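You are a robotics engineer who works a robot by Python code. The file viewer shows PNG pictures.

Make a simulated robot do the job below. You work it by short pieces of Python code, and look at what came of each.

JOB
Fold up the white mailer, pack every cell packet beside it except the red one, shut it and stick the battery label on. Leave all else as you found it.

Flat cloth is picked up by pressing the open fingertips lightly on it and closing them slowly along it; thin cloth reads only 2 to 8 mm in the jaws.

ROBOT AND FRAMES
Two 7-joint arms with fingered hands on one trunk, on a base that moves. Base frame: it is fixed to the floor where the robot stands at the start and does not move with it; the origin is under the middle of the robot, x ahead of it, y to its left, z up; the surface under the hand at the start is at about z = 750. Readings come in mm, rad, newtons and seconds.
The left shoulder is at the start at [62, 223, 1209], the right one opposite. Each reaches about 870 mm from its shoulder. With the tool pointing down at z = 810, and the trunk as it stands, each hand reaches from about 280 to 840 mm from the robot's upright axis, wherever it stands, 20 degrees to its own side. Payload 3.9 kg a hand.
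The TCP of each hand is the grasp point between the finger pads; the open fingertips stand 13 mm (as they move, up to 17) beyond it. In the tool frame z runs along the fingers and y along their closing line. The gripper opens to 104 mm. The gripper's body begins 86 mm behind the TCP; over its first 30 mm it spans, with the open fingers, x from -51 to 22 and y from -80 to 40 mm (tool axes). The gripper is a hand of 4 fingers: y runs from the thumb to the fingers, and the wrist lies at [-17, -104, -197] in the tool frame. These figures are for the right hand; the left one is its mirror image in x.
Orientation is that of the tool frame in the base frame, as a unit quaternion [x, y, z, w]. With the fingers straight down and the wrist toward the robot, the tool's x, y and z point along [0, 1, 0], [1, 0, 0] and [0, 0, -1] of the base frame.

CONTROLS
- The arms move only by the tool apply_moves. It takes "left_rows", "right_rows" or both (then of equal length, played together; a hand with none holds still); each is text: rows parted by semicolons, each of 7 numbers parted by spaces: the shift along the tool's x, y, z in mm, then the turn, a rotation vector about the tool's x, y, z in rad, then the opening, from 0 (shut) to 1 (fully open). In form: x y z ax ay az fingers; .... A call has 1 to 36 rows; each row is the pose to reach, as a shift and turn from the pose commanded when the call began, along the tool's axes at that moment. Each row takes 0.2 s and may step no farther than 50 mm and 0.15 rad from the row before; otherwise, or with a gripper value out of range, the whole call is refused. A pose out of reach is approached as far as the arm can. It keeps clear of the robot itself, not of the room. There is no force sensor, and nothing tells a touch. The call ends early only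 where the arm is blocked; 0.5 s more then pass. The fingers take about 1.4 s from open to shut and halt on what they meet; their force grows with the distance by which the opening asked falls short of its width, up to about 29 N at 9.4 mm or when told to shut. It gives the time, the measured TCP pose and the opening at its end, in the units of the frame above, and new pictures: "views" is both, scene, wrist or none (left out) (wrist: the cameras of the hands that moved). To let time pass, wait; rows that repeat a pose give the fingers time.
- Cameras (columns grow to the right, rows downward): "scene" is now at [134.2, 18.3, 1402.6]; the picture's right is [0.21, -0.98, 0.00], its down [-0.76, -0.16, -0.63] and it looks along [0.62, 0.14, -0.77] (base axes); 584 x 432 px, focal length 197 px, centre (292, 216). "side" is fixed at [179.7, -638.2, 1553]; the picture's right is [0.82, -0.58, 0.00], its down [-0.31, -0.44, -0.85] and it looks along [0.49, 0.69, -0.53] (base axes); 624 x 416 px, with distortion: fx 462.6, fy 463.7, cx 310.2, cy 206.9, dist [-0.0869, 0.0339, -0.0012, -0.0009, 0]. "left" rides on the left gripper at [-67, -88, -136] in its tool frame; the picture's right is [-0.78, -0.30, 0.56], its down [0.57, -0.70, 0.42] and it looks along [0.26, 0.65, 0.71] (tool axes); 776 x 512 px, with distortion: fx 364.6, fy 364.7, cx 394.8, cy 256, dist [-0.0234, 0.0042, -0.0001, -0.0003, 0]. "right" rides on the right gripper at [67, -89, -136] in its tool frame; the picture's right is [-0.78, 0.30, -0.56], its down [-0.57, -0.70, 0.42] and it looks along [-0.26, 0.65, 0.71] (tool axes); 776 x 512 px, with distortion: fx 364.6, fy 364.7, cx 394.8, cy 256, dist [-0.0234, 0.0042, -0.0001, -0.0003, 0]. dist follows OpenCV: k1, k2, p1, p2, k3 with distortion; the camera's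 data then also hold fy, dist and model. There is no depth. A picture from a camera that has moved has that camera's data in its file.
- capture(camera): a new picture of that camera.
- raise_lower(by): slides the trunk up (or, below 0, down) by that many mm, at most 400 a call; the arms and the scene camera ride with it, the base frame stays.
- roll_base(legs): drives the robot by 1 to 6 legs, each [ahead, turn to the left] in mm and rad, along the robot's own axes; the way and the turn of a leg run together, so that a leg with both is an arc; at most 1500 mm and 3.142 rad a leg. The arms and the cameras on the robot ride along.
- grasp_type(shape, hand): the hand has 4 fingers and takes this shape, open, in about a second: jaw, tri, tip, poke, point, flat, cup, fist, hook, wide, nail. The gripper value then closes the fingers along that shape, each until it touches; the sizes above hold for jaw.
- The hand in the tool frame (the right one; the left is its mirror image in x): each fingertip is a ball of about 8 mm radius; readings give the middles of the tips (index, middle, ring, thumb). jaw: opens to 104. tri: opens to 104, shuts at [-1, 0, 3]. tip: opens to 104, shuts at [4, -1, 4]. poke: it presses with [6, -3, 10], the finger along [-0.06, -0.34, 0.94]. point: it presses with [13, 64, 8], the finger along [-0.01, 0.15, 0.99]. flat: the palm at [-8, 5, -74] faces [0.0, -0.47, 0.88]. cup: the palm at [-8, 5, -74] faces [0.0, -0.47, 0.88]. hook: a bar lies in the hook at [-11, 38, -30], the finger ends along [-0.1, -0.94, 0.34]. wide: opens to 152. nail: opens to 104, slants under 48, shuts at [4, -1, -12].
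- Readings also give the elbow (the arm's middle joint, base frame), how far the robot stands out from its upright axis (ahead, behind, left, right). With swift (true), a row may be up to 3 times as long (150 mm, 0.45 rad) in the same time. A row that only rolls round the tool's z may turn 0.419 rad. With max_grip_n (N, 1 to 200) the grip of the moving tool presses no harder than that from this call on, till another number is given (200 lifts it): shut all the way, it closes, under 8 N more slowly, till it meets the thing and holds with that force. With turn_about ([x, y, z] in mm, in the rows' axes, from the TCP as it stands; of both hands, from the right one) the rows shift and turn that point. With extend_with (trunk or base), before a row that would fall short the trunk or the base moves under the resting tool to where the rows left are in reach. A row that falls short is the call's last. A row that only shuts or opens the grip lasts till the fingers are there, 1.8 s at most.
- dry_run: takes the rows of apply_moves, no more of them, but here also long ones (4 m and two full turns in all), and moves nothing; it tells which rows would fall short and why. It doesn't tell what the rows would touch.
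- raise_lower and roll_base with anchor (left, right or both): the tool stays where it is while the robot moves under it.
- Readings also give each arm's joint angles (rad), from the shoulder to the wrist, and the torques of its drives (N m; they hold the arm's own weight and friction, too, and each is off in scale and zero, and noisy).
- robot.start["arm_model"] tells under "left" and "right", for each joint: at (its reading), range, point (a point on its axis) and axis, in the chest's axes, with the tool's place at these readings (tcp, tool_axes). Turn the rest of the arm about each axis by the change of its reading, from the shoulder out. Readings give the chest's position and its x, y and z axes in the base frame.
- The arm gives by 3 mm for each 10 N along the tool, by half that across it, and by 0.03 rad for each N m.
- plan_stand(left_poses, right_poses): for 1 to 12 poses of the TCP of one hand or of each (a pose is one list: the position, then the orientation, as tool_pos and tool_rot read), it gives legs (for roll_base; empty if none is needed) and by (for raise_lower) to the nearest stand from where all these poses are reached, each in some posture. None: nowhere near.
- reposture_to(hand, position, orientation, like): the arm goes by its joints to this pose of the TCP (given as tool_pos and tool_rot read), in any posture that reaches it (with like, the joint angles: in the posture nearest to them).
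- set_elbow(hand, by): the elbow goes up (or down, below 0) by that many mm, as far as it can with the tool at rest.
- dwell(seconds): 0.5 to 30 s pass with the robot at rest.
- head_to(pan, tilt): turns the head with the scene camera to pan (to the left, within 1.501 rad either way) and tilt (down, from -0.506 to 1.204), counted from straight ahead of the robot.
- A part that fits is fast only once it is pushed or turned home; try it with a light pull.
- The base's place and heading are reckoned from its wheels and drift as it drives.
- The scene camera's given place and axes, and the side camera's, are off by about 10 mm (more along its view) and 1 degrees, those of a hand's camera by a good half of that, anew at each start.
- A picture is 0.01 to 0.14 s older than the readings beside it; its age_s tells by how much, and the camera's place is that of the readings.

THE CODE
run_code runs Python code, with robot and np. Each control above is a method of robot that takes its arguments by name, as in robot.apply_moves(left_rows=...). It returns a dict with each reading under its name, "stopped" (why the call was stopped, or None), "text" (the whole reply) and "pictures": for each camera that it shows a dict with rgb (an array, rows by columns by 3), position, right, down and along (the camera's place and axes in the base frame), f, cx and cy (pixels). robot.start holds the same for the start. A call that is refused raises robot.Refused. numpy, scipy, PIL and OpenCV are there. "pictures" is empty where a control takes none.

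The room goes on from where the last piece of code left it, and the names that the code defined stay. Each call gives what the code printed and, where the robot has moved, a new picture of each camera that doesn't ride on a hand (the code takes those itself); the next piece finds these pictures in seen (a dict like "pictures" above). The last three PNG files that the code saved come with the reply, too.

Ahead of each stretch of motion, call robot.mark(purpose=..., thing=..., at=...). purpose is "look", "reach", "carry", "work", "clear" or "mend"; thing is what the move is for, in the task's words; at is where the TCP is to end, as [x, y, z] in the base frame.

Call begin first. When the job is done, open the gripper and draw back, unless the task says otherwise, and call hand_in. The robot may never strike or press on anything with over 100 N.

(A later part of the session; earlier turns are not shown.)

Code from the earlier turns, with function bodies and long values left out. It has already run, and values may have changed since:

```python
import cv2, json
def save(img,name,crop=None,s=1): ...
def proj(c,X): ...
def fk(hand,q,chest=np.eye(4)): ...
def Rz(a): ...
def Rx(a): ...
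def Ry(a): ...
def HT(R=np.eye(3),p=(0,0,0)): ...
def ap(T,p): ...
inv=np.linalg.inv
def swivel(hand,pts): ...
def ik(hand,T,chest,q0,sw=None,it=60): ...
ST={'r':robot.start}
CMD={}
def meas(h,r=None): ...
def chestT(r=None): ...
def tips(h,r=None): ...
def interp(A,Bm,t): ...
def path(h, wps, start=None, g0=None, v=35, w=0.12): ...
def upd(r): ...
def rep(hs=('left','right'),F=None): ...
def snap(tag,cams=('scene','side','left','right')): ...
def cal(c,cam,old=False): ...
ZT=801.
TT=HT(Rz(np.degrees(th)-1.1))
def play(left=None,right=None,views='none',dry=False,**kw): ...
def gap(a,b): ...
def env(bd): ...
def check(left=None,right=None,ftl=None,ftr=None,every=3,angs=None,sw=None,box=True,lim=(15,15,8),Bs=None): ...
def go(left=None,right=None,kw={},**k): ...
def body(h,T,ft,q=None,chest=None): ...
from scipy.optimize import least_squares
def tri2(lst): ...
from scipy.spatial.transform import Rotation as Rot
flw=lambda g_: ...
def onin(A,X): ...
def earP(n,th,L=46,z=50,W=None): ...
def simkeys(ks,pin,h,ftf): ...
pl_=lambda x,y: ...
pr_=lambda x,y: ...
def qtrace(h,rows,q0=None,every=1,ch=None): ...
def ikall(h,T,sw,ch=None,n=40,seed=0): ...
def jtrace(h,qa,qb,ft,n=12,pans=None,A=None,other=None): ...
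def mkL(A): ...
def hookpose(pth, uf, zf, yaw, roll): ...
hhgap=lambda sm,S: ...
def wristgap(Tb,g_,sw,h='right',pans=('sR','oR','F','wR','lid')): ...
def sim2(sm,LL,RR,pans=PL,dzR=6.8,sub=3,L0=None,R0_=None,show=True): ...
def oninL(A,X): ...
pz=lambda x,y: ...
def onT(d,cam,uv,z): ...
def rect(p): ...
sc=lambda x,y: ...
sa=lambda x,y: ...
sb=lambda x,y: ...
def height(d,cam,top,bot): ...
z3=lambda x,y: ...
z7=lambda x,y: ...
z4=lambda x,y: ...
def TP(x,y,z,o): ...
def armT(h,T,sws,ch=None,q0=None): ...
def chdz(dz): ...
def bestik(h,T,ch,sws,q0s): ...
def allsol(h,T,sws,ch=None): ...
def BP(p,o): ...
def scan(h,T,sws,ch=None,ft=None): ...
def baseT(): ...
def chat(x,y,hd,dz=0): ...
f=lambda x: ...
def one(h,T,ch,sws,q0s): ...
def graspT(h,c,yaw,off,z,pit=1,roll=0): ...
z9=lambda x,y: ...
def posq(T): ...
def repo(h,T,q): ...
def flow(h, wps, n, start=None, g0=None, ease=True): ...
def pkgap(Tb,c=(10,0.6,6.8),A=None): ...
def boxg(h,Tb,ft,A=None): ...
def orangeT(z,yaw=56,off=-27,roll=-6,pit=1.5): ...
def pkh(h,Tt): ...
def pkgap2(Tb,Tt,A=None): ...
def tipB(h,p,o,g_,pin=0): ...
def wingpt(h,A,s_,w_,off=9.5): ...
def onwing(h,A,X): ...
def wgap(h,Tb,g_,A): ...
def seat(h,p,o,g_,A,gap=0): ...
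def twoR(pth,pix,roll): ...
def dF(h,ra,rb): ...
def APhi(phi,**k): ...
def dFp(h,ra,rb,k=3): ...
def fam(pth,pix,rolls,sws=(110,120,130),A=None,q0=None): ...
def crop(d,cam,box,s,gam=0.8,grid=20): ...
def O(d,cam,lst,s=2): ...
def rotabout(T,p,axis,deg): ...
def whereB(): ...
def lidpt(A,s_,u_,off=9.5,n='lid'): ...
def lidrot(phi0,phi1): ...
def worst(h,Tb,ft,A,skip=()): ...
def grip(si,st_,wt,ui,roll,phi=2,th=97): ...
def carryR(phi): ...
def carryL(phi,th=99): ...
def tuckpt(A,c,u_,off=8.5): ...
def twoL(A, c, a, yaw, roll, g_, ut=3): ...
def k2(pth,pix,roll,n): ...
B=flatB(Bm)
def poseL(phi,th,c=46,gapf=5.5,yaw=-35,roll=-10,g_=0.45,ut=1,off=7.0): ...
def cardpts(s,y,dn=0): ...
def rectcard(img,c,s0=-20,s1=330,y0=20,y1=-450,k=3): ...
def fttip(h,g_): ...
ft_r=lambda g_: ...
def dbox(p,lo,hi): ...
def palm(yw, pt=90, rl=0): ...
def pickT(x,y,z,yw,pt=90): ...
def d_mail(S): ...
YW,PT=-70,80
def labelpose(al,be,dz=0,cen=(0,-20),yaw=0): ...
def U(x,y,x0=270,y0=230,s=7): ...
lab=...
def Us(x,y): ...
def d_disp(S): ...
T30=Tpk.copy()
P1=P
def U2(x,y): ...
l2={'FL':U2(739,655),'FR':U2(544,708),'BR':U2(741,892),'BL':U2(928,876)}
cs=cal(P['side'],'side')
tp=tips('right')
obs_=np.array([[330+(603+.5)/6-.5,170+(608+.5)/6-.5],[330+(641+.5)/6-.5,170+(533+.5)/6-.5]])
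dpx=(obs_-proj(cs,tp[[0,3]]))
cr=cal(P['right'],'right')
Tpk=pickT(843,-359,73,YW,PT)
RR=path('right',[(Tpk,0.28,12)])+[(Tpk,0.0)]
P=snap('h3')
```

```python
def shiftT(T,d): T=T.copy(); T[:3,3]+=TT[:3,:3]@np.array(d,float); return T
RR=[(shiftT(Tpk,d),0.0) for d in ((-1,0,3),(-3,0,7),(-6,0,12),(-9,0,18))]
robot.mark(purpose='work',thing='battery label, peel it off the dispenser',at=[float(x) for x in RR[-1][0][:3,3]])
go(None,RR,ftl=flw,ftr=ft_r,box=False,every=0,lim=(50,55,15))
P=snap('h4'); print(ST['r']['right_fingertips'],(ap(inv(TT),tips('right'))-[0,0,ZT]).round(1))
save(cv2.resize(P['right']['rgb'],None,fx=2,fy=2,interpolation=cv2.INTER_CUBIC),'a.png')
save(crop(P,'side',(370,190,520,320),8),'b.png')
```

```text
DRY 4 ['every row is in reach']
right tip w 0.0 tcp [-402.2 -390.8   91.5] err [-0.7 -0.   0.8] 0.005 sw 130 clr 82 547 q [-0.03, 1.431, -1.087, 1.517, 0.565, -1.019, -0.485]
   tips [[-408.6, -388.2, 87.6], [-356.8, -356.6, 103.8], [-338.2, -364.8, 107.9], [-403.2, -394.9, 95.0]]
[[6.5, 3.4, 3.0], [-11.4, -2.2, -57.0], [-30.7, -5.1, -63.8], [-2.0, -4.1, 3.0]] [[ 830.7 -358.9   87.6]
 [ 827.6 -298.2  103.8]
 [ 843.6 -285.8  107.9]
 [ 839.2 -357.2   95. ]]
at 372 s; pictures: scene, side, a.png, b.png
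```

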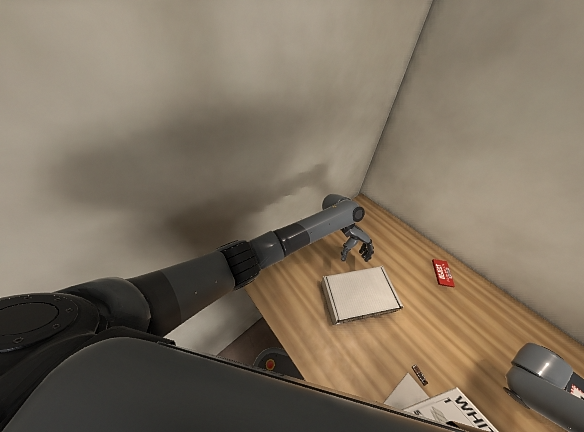

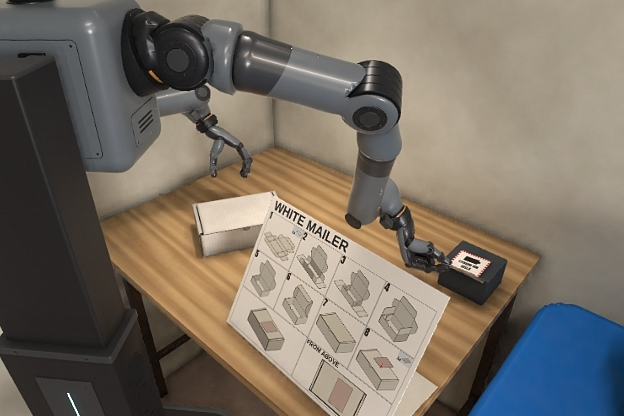

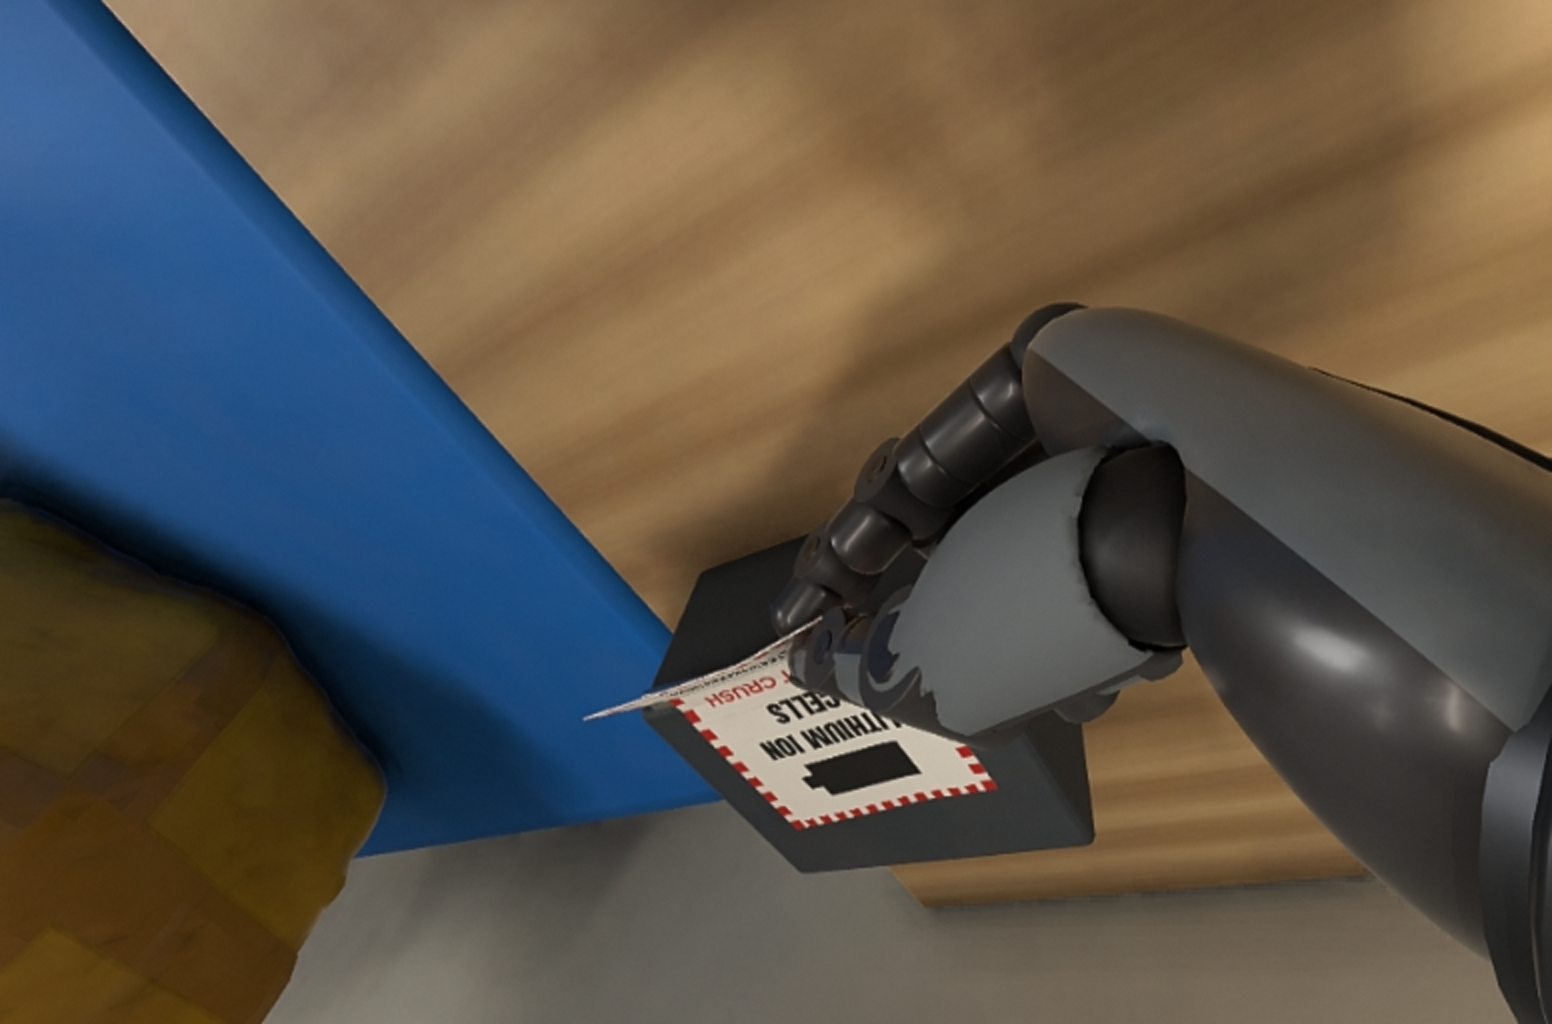

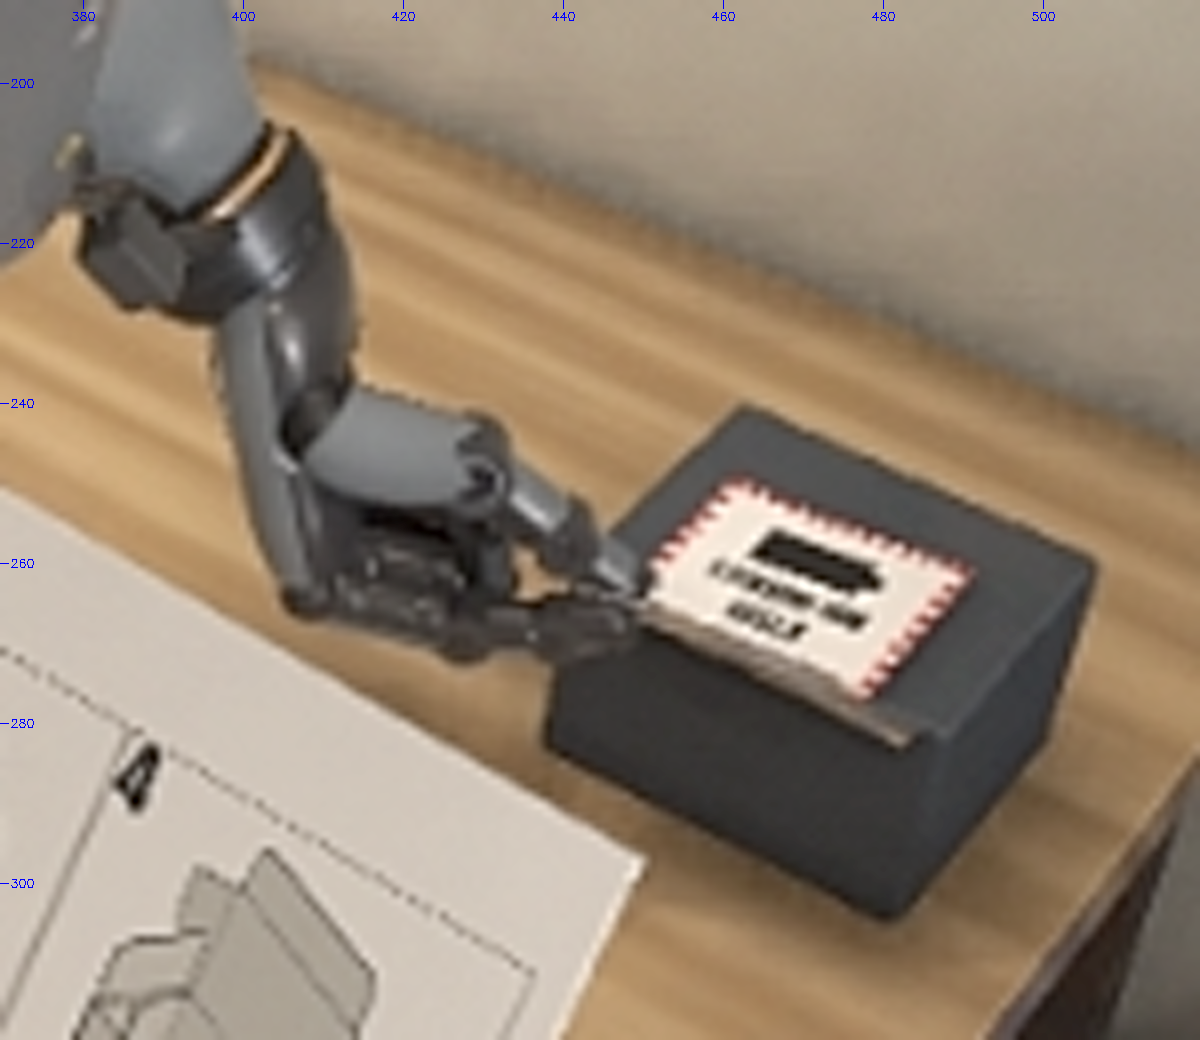

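```python
T0=CMD['right']
RR=[(shiftT(T0,d),0.0) for d in ((0,0,8),(0,1,20),(0,3,34),(0,6,48),(0,10,62),(0,14,74),(0,17,80))]
robot.mark(purpose='carry',thing='battery label',at=[float(x) for x in ap(B,np.array([-48,8,105.]))])
go(None,RR,ftl=flw,ftr=ft_r,box=False,every=0,lim=(50,55,15))
P=snap('h5'); print(ST['r']['right_fingertips'],(ap(inv(TT),tips('right'))-[0,0,ZT]).round(1))
save(cv2.resize(P['right']['rgb'],None,fx=2,fy=2,interpolation=cv2.INTER_CUBIC),'a.png')
save(crop(P,'side',(370,170,520,320),7),'b.png')
```

```text
DRY 7 ['every row is in reach']
right tip w 0.0 tcp [-385.1 -383.3  170.7] err [ 1.5 -0.6 -0. ] 0.006 sw 134 clr 101 547 q [-0.063, 1.688, -1.019, 1.806, 0.675, -1.082, -0.466]
   tips [[-391.5, -380.7, 166.8], [-339.5, -349.3, 183.1], [-321.1, -356.5, 186.1], [-386.0, -387.3, 174.2]]
[[6.5, 3.4, 3.0], [-11.4, -2.2, -57.0], [-30.0, -3.9, -64.3], [-2.0, -4.1, 3.0]] [[ 832.3 -340.2  166.8]
 [ 829.3 -279.5  183.1]
 [ 844.5 -266.7  186.1]
 [ 840.7 -338.6  174.2]]
at 373 s; pictures: scene, side, a.png, b.png
```

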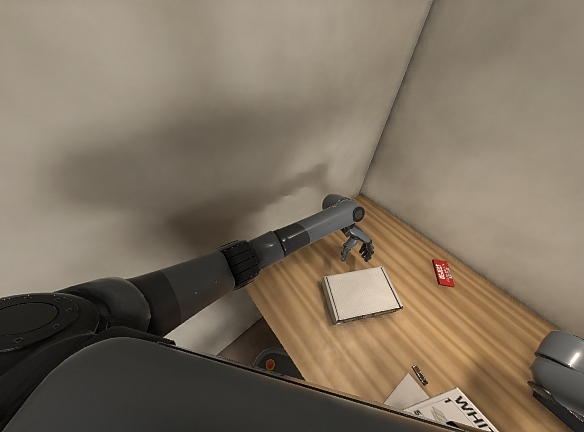

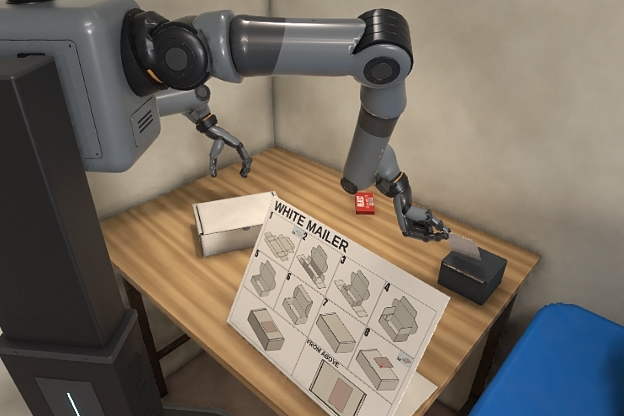

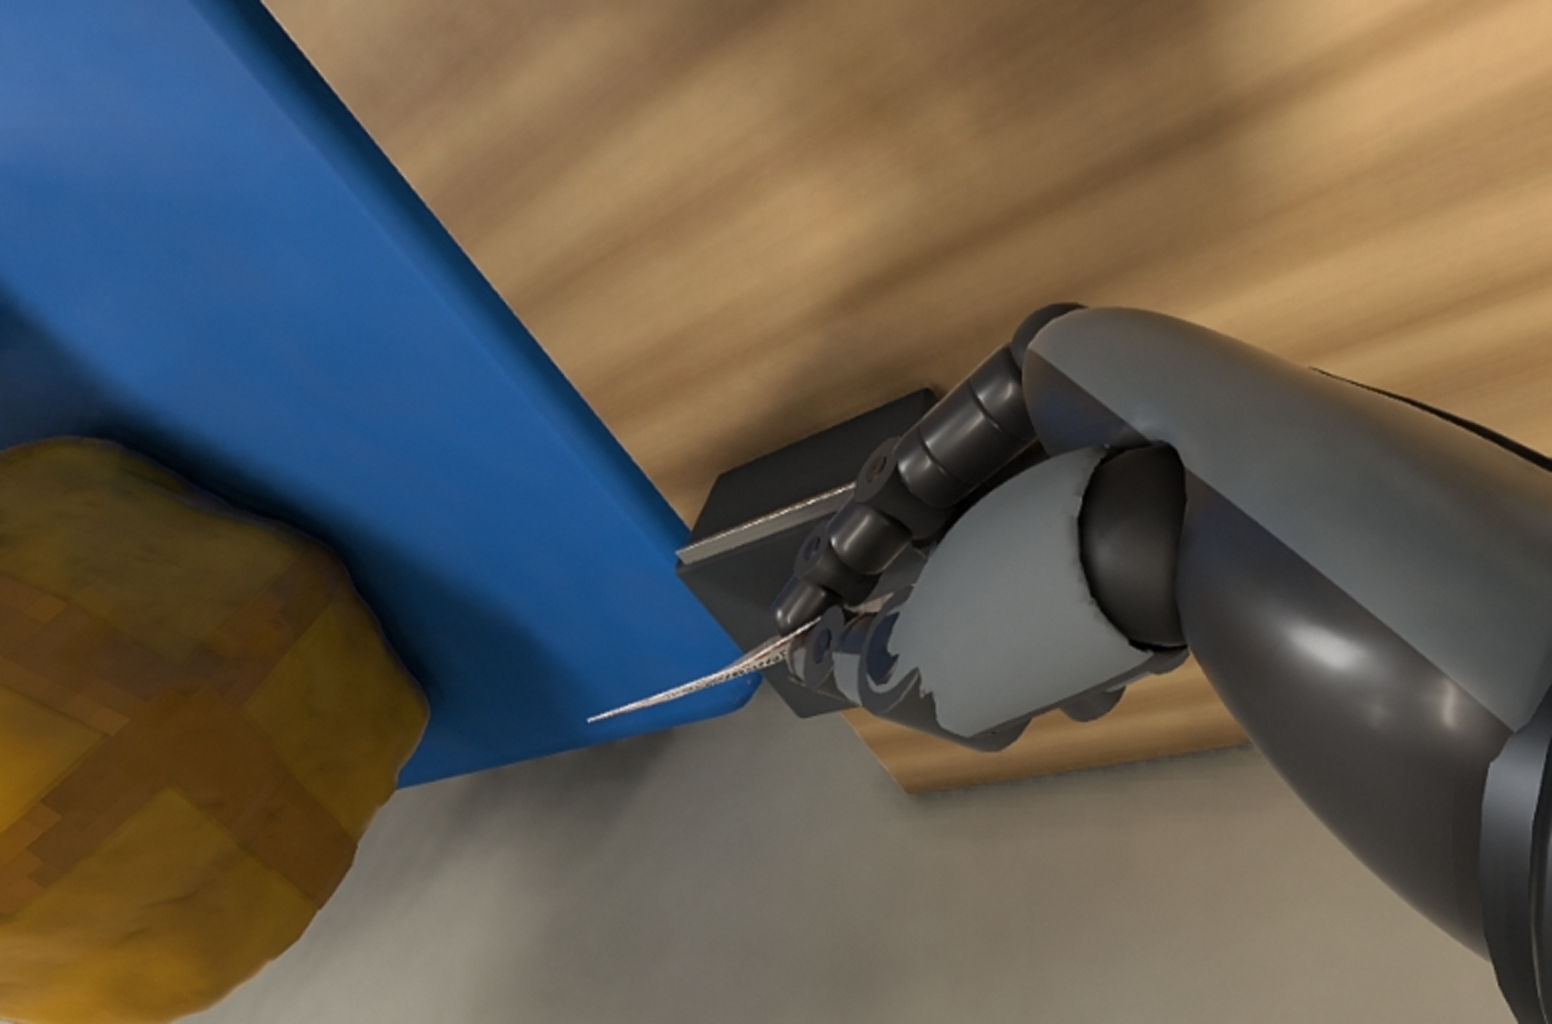

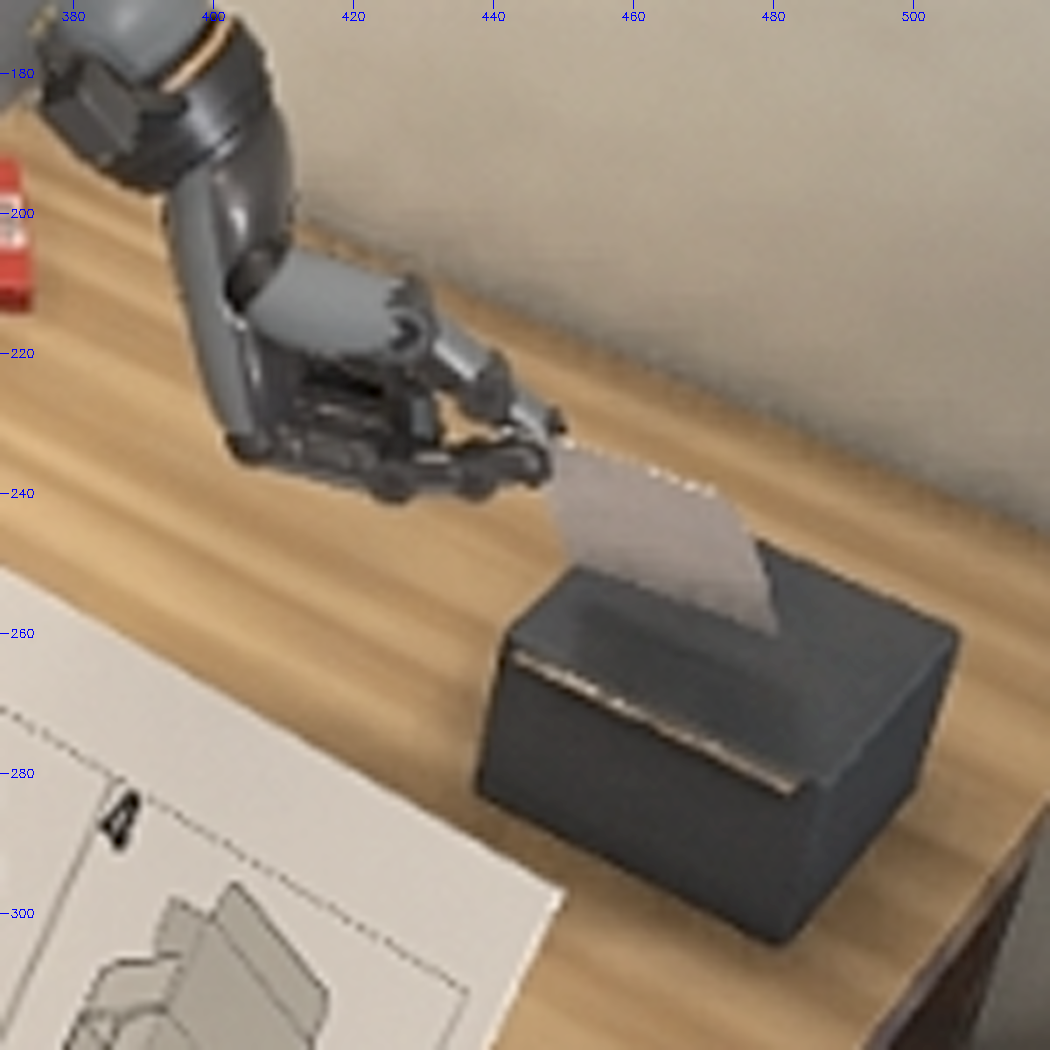

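```python
LW,LL=77.6,118
def labpts(x,k):
    # points of the label (a: from the held front edge, b: from its left edge) in the label frame, with curvature k (rad over its length)
    a,b=np.array(x,float).T; kk=k/LL if abs(k)>1e-6 else 1e-9
    return np.c_[np.sin(kk*a)/kk,-b,-(1-np.cos(kk*a))/kk]
def fitlab(obs,Th,x0,pin=None,wp=1.0):
    def mk(x): return Th@HT(Rot.from_rotvec(x[3:6]).as_matrix(),x[:3])
    def f(x):
        o=[]
        for c,ab,uv,w in obs: o+=list(w*(proj(c,ap(mk(x),labpts([ab],x[6])))[0]-uv))
        Lm=inv(HT(Rot.from_rotvec(x[3:6]).as_matrix(),x[:3])); p=ap(Lm,pin); o+=[wp*p[2],0.15*(p[0]-10),0.15*(p[1]+10),x[6]*3]
        return o
    s=least_squares(f,x0); return s.x,np.round(s.fun,1)
ft=np.array(ST['r']['right_fingertips'],float); PINm=(ft[0]+ft[3])/2; Th=meas('right')
cs=cal(P['side'],'side'); cr=cal(P['right'],'right')
def S7(x,y): return np.array([370+(x+.5)/7-.5,170+(y+.5)/7-.5])
dpx2=S7(530,465)-proj(cs,tips('right')[[0]])[0]; print(dpx2)
obs=[(cs,(0,LW),S7(714,490)-dpx2,2),(cs,(LL,LW),S7(777,634)-dpx2,2),(cs,(LL,0),S7(575,562)-dpx2,1.5),(cr,(0,LW),U2(587,721),1),(cr,(0,0),U2(822,617),1)]
L0=inv(Th)@TT@HT(Ry(50),np.array([828,-330,ZT+178.])); x0=np.r_[L0[:3,3],Rot.from_matrix(L0[:3,:3]).as_rotvec(),0]
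xl,res=fitlab(obs,Th,x0,PINm); print(res)
LH=HT(Rot.from_rotvec(xl[3:6]).as_matrix(),xl[:3]); LT=inv(TT)@Th@LH
print('curv',xl[6],'corners',(ap(LT,labpts([(0,0),(0,LW),(LL,LW),(LL,0)],xl[6]))-[0,0,ZT]).round(1).tolist(),'pinch on label',ap(inv(LH),PINm).round(1))
print('axes in T: long',LT[:3,0].round(2),'width',LT[:3,1].round(2),'normal',LT[:3,2].round(2))
print((proj(cr,ap(Th@LH,labpts([(LL,LW),(LL/2,LW),(LL,0)],xl[6])))*2).round(0))
```

```text
[-0.8 -0.9]
[ 0.9  2.1  1.4 -0.6 -2.7  0.2 -1.1  0.9  1.6  0.4  1.9  0.1 -0.9  0. ]
curv 0.0 corners [[827.6, -323.3, 175.7], [831.6, -400.3, 184.8], [905.3, -407.4, 92.9], [901.3, -330.4, 83.8]] pinch on label [ 10.5 -15.7   1.9]
axes in T: long [ 0.6 -0.1 -0.8] width [-0.1  1.  -0.1] normal [0.8 0.1 0.6]
[[779. 648.]
 [702. 677.]
 [948. 575.]]
at 373 s; pictures: none, as the robot has not moved
```

```python
ch=chestT(); qR=np.array(ST['r']['right_joint angles']); qL=np.array(ST['r']['left_joint angles'])
ZL=73.5; UC=-20
def holdT(vp,h,ang=50,du=0,tilt=0,yaw=0):
    # hand pose with the pinch at v=vp, h above the lid, the held end sloping down by ang
    R=Rz(yaw)@Rx(tilt)@Ry(ang); p=ap(inv(LH),PINm); pb=np.array([vp,UC+LW/2+p[1]+du,ZL+h]); return B@HT(R,pb-R@p)@inv(LH)
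Lp=LL-10.5
def vpin(h,k=0.99): return LL/2-np.sqrt(Lp**2-h*h)*k
Thov=holdT(LL/2-Lp*np.cos(np.radians(51)),Lp*np.sin(np.radians(51))+14,51)
ftP=np.array(ST['r']['right_fingertips'],float)
for nm,T in (('hover',Thov),('h40',holdT(vpin(40),40,48)),('h34',holdT(vpin(34),34,45)),('h34 35',holdT(vpin(34),34,35)),('h34 55',holdT(vpin(34),34,55))):
    out=[]
    for sw in (110,130):
        q,e=ik('right',T,ch,[1.1,0.73,-1.96,1.87,0.67,-1.39,-0.38],sw); bd=body('right',T,ftP,q,ch); out.append((sw,round(e),env(bd)[0],q.round(2).tolist()))
    print(nm,ap(inv(B)@T,PINm).round(0),'knuckle gap',d_mail(bd[0]),out)
Tm=interp(CMD['right'],Thov,0.5); Tm[:3,3]=ap(TT,np.array([800,-90,ZT+215.]))
Tn=interp(CMD['right'],Thov,0.88); Tn[:3,3]=ap(TT,np.array([705,110,ZT+200.]))
RR=flow('right',[(Tm,0.),(Tn,0.),(Thov,0.)],17)
for T,_ in RR[1::2]: print((ap(inv(B)@T@LH,labpts([(LL,0),(LL,LW)],0))).round(0).tolist(),end=' ')
print(); check(None,RR,ftl=flw,ftr=lambda g_:ftP,box=False,every=2,lim=(50,55,15))
r=play(None,RR,dry=True)
```

```text
hover [ -9.   3. 171.] knuckle gap 64.6 [(110, 0, 166, [1.39, 0.68, -2.22, 2.18, 0.66, -1.47, -0.11]), (130, 0, 166, [1.65, 0.49, -2.42, 2.19, 0.8, -1.27, 0.09])]
h40 [-40.   3. 113.] knuckle gap 7.2 [(110, 0, 129, [1.29, 0.59, -2.35, 2.08, 0.5, -1.45, 0.05]), (130, 0, 129, [1.51, 0.38, -2.53, 2.09, 0.65, -1.28, 0.27])]
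h34 [-42.   3. 108.] knuckle gap 1.4 [(110, 0, 120, [1.27, 0.57, -2.37, 2.06, 0.45, -1.46, 0.11]), (130, 0, 120, [1.49, 0.36, -2.56, 2.08, 0.6, -1.3, 0.34])]
h34 35 [-42.   3. 108.] knuckle gap 1.0 [(110, 0, 103, [1.25, 0.54, -2.44, 2.05, 0.29, -1.53, 0.29]), (130, 27, 103, [1.46, 0.31, -2.57, 2.07, 0.47, -1.41, 0.54])]
h34 55 [-42.   3. 108.] knuckle gap 1.0 [(110, 0, 140, [1.28, 0.58, -2.3, 2.05, 0.63, -1.42, -0.08]), (130, 0, 140, [1.51, 0.38, -2.5, 2.06, 0.77, -1.22, 0.12])]
right max step 37 mm 0.073 rad
[[-299.0, -404.0, 99.0], [-360.0, -451.0, 107.0]] [[-232.0, -356.0, 115.0], [-286.0, -412.0, 122.0]] [[-172.0, -303.0, 125.0], [-217.0, -366.0, 131.0]] [[-118.0, -246.0, 128.0], [-154.0, -314.0, 132.0]] [[-71.0, -181.0, 126.0], [-98.0, -253.0, 129.0]] [[-28.0, -111.0, 121.0], [-46.0, -187.0, 123.0]] [[14.0, -45.0, 113.0], [5.0, -122.0, 114.0]] [[50.0, 8.0, 91.0], [49.0, -69.0, 92.0]] 
 1 hh(326, arm, arm) | r e0 sw130 j6 -1.2 j7 -0.5 env(84, 292, 149.6) 
 3 hh(304, palm, arm) | r e0 sw122 j6 -1.3 j7 -0.5 env(65, 306, 166.5) 
 5 hh(256, cam, arm) | r e0 sw112 j6 -1.4 j7 -0.5 env(54, 323, 177.3) 
 7 hh(203, cam, arm) | r e0 sw100 j6 -1.5 j7 -0.6 env(67, 341, 180.6) 
 9 hh(155, cam, arm) | r e0 sw85 j6 -1.7 j7 -0.7 env(72, 370, 178.8) 
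11 hh(118, cam, arm) | r e0 sw72 j6 -1.8 j7 -0.7 env(66, 368, 173.9) 
13 hh(93, arm, arm) | r e0 sw61 j6 -1.8 j7 -0.8 env(53, 323, 166.2) 
BAD 14 hh(73, arm, arm) | r e0 sw57 j6 -1.8 j7 -0.8 env(44, 301, 155.7) 
BAD 15 hh(59, arm, arm) | r e0 sw55 j6 -1.8 j7 -0.8 env(41, 284, 144.8) 
BAD 16 hh(53, arm, arm) | r e0 sw54 j6 -1.8 j7 -0.8 env(41, 276, 139.6) 
DRY 17 ['every row is in reach']
at 373 s; pictures: scene, side
```

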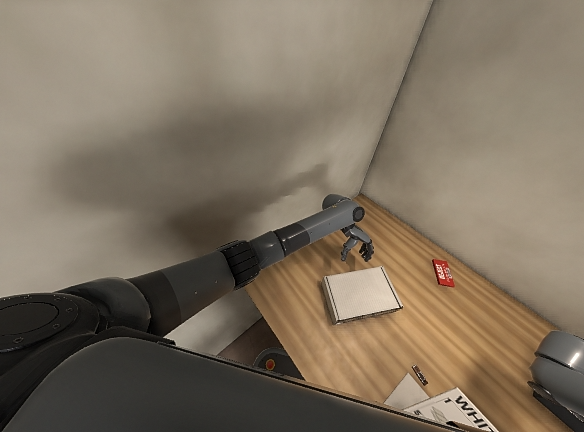

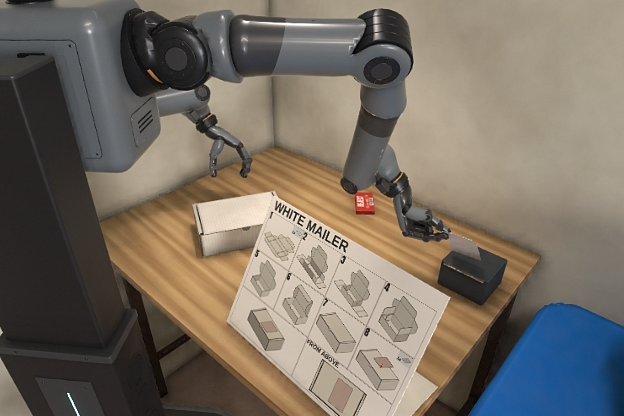

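```python
bdL=body('left',meas('left'),np.array(ST['r']['left_fingertips'],float),qL,ch)
Thov=holdT(LL/2-Lp*np.cos(np.radians(51)),Lp*np.sin(np.radians(51))+22,51)
for sw in (100,115):
    qh,e=ik('right',Thov,ch,[1.39,0.68,-2.22,2.18,0.66,-1.47,-0.11],sw); print(sw,qh.round(2))
    for t in np.linspace(0,1,11):
        q=qR*(1-t)+qh*t; F,pts,_=fk('right',q,ch); bd=body('right',F,ftP,q,ch); en=env(bd); Lc=ap(F@LH,labpts([(LL,0),(LL,LW),(0,LW)],0)); S=np.c_[Lc,np.zeros(3)]
        print('   %s sw%.0f card %d wall %d label z %.0f disp %.0f box %.0f left %s'%((inv(TT)@F)[:3,3].round(0)-[0,0,ZT],swivel('right',pts),en[0],en[1],Lc[:,2].min()-ZT,d_disp(S)[0],d_mail(S),gap(bd,bdL)[0]))
```

```text
100 [ 1.2  0.8 -2.1  2.2  0.6 -1.6 -0.2]
   [ 837. -336.  171.] sw134 card 100 wall 285 label z 84 disp 13 box 416 left 326
   [ 820. -277.  135.] sw128 card 80 wall 304 label z 46 disp -13 box 346 left 326
   [ 803. -211.  109.] sw121 card 60 wall 323 label z 18 disp 61 box 270 left 277
   [ 787. -144.   93.] sw114 card 49 wall 344 label z -3 disp 138 box 192 left 221
   [769. -77.  87.] sw107 card 48 wall 365 label z -13 disp 204 box 115 left 173
   [751. -14.  90.] sw101 card 60 wall 385 label z -12 disp 268 box 48 left 136
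   [732.  42. 100.] sw97 card 80 wall 358 label z -2 disp 327 box -3 left 91
   [714.  90. 115.] sw95 card 103 wall 320 label z 15 disp 381 box -27 left 55
   [697. 129. 134.] sw94 card 126 wall 292 label z 37 disp 428 box -28 left 45
   [684. 159. 156.] sw96 card 150 wall 275 label z 64 disp 468 box -11 left 49
   [674. 182. 180.] sw100 card 168 wall 268 label z 94 disp 503 box 19 left 45
115 [ 1.5  0.7 -2.3  2.2  0.7 -1.4 -0.1]
   [ 837. -336.  171.] sw134 card 100 wall 285 label z 84 disp 13 box 416 left 326
   [ 817. -267.  128.] sw127 card 79 wall 306 label z 39 disp -2 box 334 left 326
   [ 797. -191.   98.] sw120 card 57 wall 328 label z 2 disp 86 box 245 left 265
   [ 777. -113.   80.] sw112 card 51 wall 351 label z -21 disp 172 box 154 left 203
   [754. -38.  76.] sw106 card 57 wall 379 label z -29 disp 246 box 70 left 152
   [731.  28.  81.] sw101 card 77 wall 377 label z -25 disp 315 box 7 left 114
   [708.  82.  94.] sw98 card 102 wall 331 label z -12 disp 374 box -8 left 63
   [689. 124. 111.] sw99 card 129 wall 296 label z 7 disp 421 box -26 left 38
   [675. 153. 132.] sw102 card 154 wall 275 label z 31 disp 457 box -31 left 44
   [670. 171. 154.] sw107 card 165 wall 266 label z 60 disp 484 box -15 left 42
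   [674. 182. 180.] sw115 card 168 wall 266 label z 94 disp 503 box 19 left 45
at 373 s; pictures: none, as the robot has not moved
```

```python
Thov=holdT(LL/2-Lp*np.cos(np.radians(51)),Lp*np.sin(np.radians(51))+12,51)
Tm=interp(CMD['right'],Thov,0.5); Tm[:3,3]=ap(TT,np.array([815,-80,ZT+228.]))
Tn=interp(CMD['right'],Thov,0.88); Tn[:3,3]=ap(TT,np.array([715,120,ZT+204.]))
RRall=flow('right',[(Tm,0.),(Tn,0.),(Thov,0.)],17)
robot.mark(purpose='carry',thing='battery label to the lid of the mailer',at=[float(x) for x in holdT(vpin(40),40,48)[:3,3]])
go(None,RRall[:10],ftl=flw,ftr=lambda g_:ftP,box=False,every=3,lim=(50,55,15))
print(ST['r']['right_fingertips'])
check(None,RRall[10:],ftl=flw,ftr=lambda g_:ftP,box=False,every=2,lim=(50,55,15))
```

```text
right max step 39 mm 0.071 rad
 2 hh(326, arm, arm) | r e0 sw125 j6 -1.2 j7 -0.5 env(84, 290, 165.8) 
 5 hh(255, arm, arm) | r e0 sw111 j6 -1.4 j7 -0.6 env(73, 308, 189.2) 
 8 hh(176, arm, arm) | r e0 sw93 j6 -1.6 j7 -0.7 env(89, 337, 192.7) 
 9 hh(151, cam, arm) | r e0 sw86 j6 -1.7 j7 -0.7 env(88, 352, 190.4) 
DRY 10 ['every row is in reach']
right tip w 0.0 tcp [-116.8 -179.9  225.5] err [ 1.4 -0.8  1.3] 0.004 sw 86 clr 90 407 q [0.23, 1.339, -1.045, 2.309, 0.332, -1.663, -0.721]
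   tips [[-123.3, -181.5, 221.4], [-101.5, -126.3, 242.2], [-82.5, -121.1, 246.0], [-115.7, -182.5, 229.0]]
[[6.5, 3.4, 3.0], [-11.4, -2.2, -57.0], [-30.0, -3.9, -64.3], [-1.3, -4.0, 1.5]]
 1 hh(109, cam, arm) | r e0 sw73 j6 -1.8 j7 -0.8 env(76, 359, 182.4) 
 3 hh(84, arm, arm) | r e0 sw62 j6 -1.8 j7 -0.8 env(59, 316, 170.4) 
BAD  4 hh(68, arm, arm) | r e0 sw59 j6 -1.8 j7 -0.8 env(49, 296, 157.5) 
BAD  5 hh(57, arm, arm) | r e0 sw56 j6 -1.8 j7 -0.8 env(43, 282, 144.1) 
BAD  6 hh(53, arm, arm) | r e0 sw55 j6 -1.8 j7 -0.8 env(42, 276, 137.6)
at 376 s; pictures: scene, side
```

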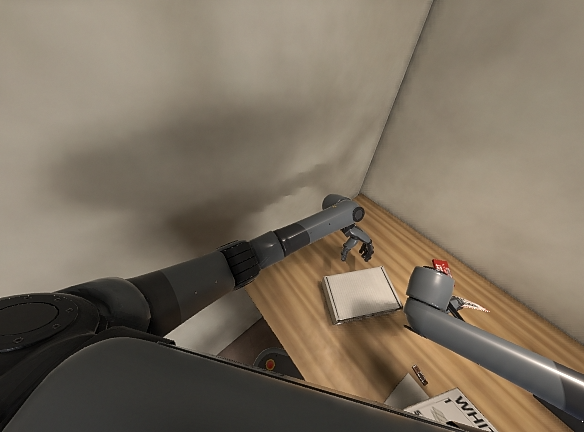

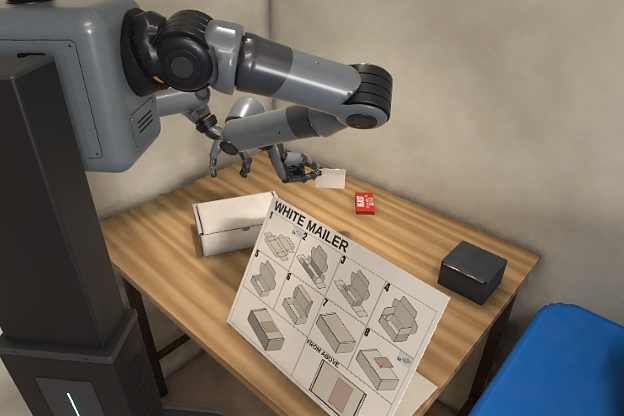

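```python
ch=chestT(); qR=np.array(ST['r']['right_joint angles']); z0=fk('right',qR,ch)[1][3][2]
Tlow=holdT(vpin(38),38,48)
rest=[T for T,_ in RRall[10:]]+[interp(Thov,Tlow,t) for t in (0.33,0.66,1)]
for sw in (105,115,125,135):
    q,e=ik('right',CMD['right'],ch,qR,sw); dz=fk('right',q,ch)[1][3][2]-z0; q1=q.copy(); m=[]
    for T in rest:
        q,e=ik('right',T,ch,q); bd=body('right',T,ftP,q,ch); m.append((env(bd)[0],gap(bd,bdL)[0]))
    print(sw,'dz %.0f'%dz,q1.round(2),'end sw %.0f'%swivel('right',fk('right',q,ch)[1]),q.round(2),np.min(m,0))
```

```text
105 dz 73 [ 0.8  1.5 -1.7  2.4  0.5 -1.5 -0.5] end sw 78 [ 0.8  0.8 -1.9  2.   0.2 -1.6 -0.4] [70 48]
115 dz 109 [ 1.2  1.4 -2.1  2.4  0.5 -1.4 -0.3] end sw 94 [ 1.1  0.7 -2.1  2.1  0.4 -1.6 -0.1] [97 47]
125 dz 141 [ 1.5  1.3 -2.4  2.4  0.6 -1.3 -0.2] end sw 107 [ 1.2  0.6 -2.3  2.1  0.5 -1.5  0. ] [97 47]
135 dz 171 [ 1.7  1.2 -2.6  2.4  0.6 -1.2 -0.1] end sw 116 [ 1.4  0.5 -2.4  2.1  0.6 -1.4  0.1] [97 47]
at 376 s; pictures: none, as the robot has not moved
```

```python
r=upd(robot.set_elbow(hand='right',by=105)); print(r['stopped']); rep(['right'])
RR=flow('right',[(Tn,0.),(Thov,0.)],9)
go(None,RR,ftl=flw,ftr=lambda g_:ftP,box=False,every=3,lim=(60,55,15))
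print(ST['r']['right_fingertips'])
P=snap('h6')
save(cv2.resize(P['right']['rgb'],None,fx=2,fy=2,interpolation=cv2.INTER_CUBIC),'a.png')
save(cv2.resize(P['left']['rgb'],None,fx=2,fy=2,interpolation=cv2.INTER_CUBIC),'b.png')
save(crop(P,'side',(170,130,320,270),7),'c.png')
```

```text
None
right tip w 0.0 tcp [-116.7 -179.7  225. ] err [ 1.5 -0.6  0.8] 0.001 sw 112 clr 105 401 q [1.136, 1.45, -2.035, 2.351, 0.504, -1.454, -0.374]
   tips [[-123.3, -181.3, 220.8], [-101.7, -126.1, 241.7], [-82.7, -120.8, 245.6], [-116.0, -182.7, 229.3]]
right max step 30 mm 0.051 rad
 2 hh(102, cam, arm) | r e0 sw105 j6 -1.6 j7 -0.3 env(106, 351, 184.6) 
 5 hh(70, arm, arm) | r e0 sw97 j6 -1.6 j7 -0.3 env(139, 300, 166.0) 
 8 hh(48, arm, arm) | r e0 sw92 j6 -1.6 j7 -0.3 env(150, 268, 137.6) 
DRY 9 ['every row is in reach']
right tip w 0.0 tcp [ -6.1   8.1 169.2] err [ 1.3  1.5 -0.5] 0.005 sw 92 clr 152 267 q [1.108, 0.784, -1.983, 2.162, 0.499, -1.634, -0.311]
   tips [[-11.5, 4.4, 164.8], [-11.6, 62.9, 187.8], [4.2, 74.5, 192.4], [-5.3, 4.8, 173.7]]
[[6.5, 3.4, 3.0], [-11.4, -2.2, -57.0], [-30.0, -3.9, -64.3], [0.0, -5.3, 2.0]]
at 380 s; pictures: scene, side, a.png, b.png, c.png
```

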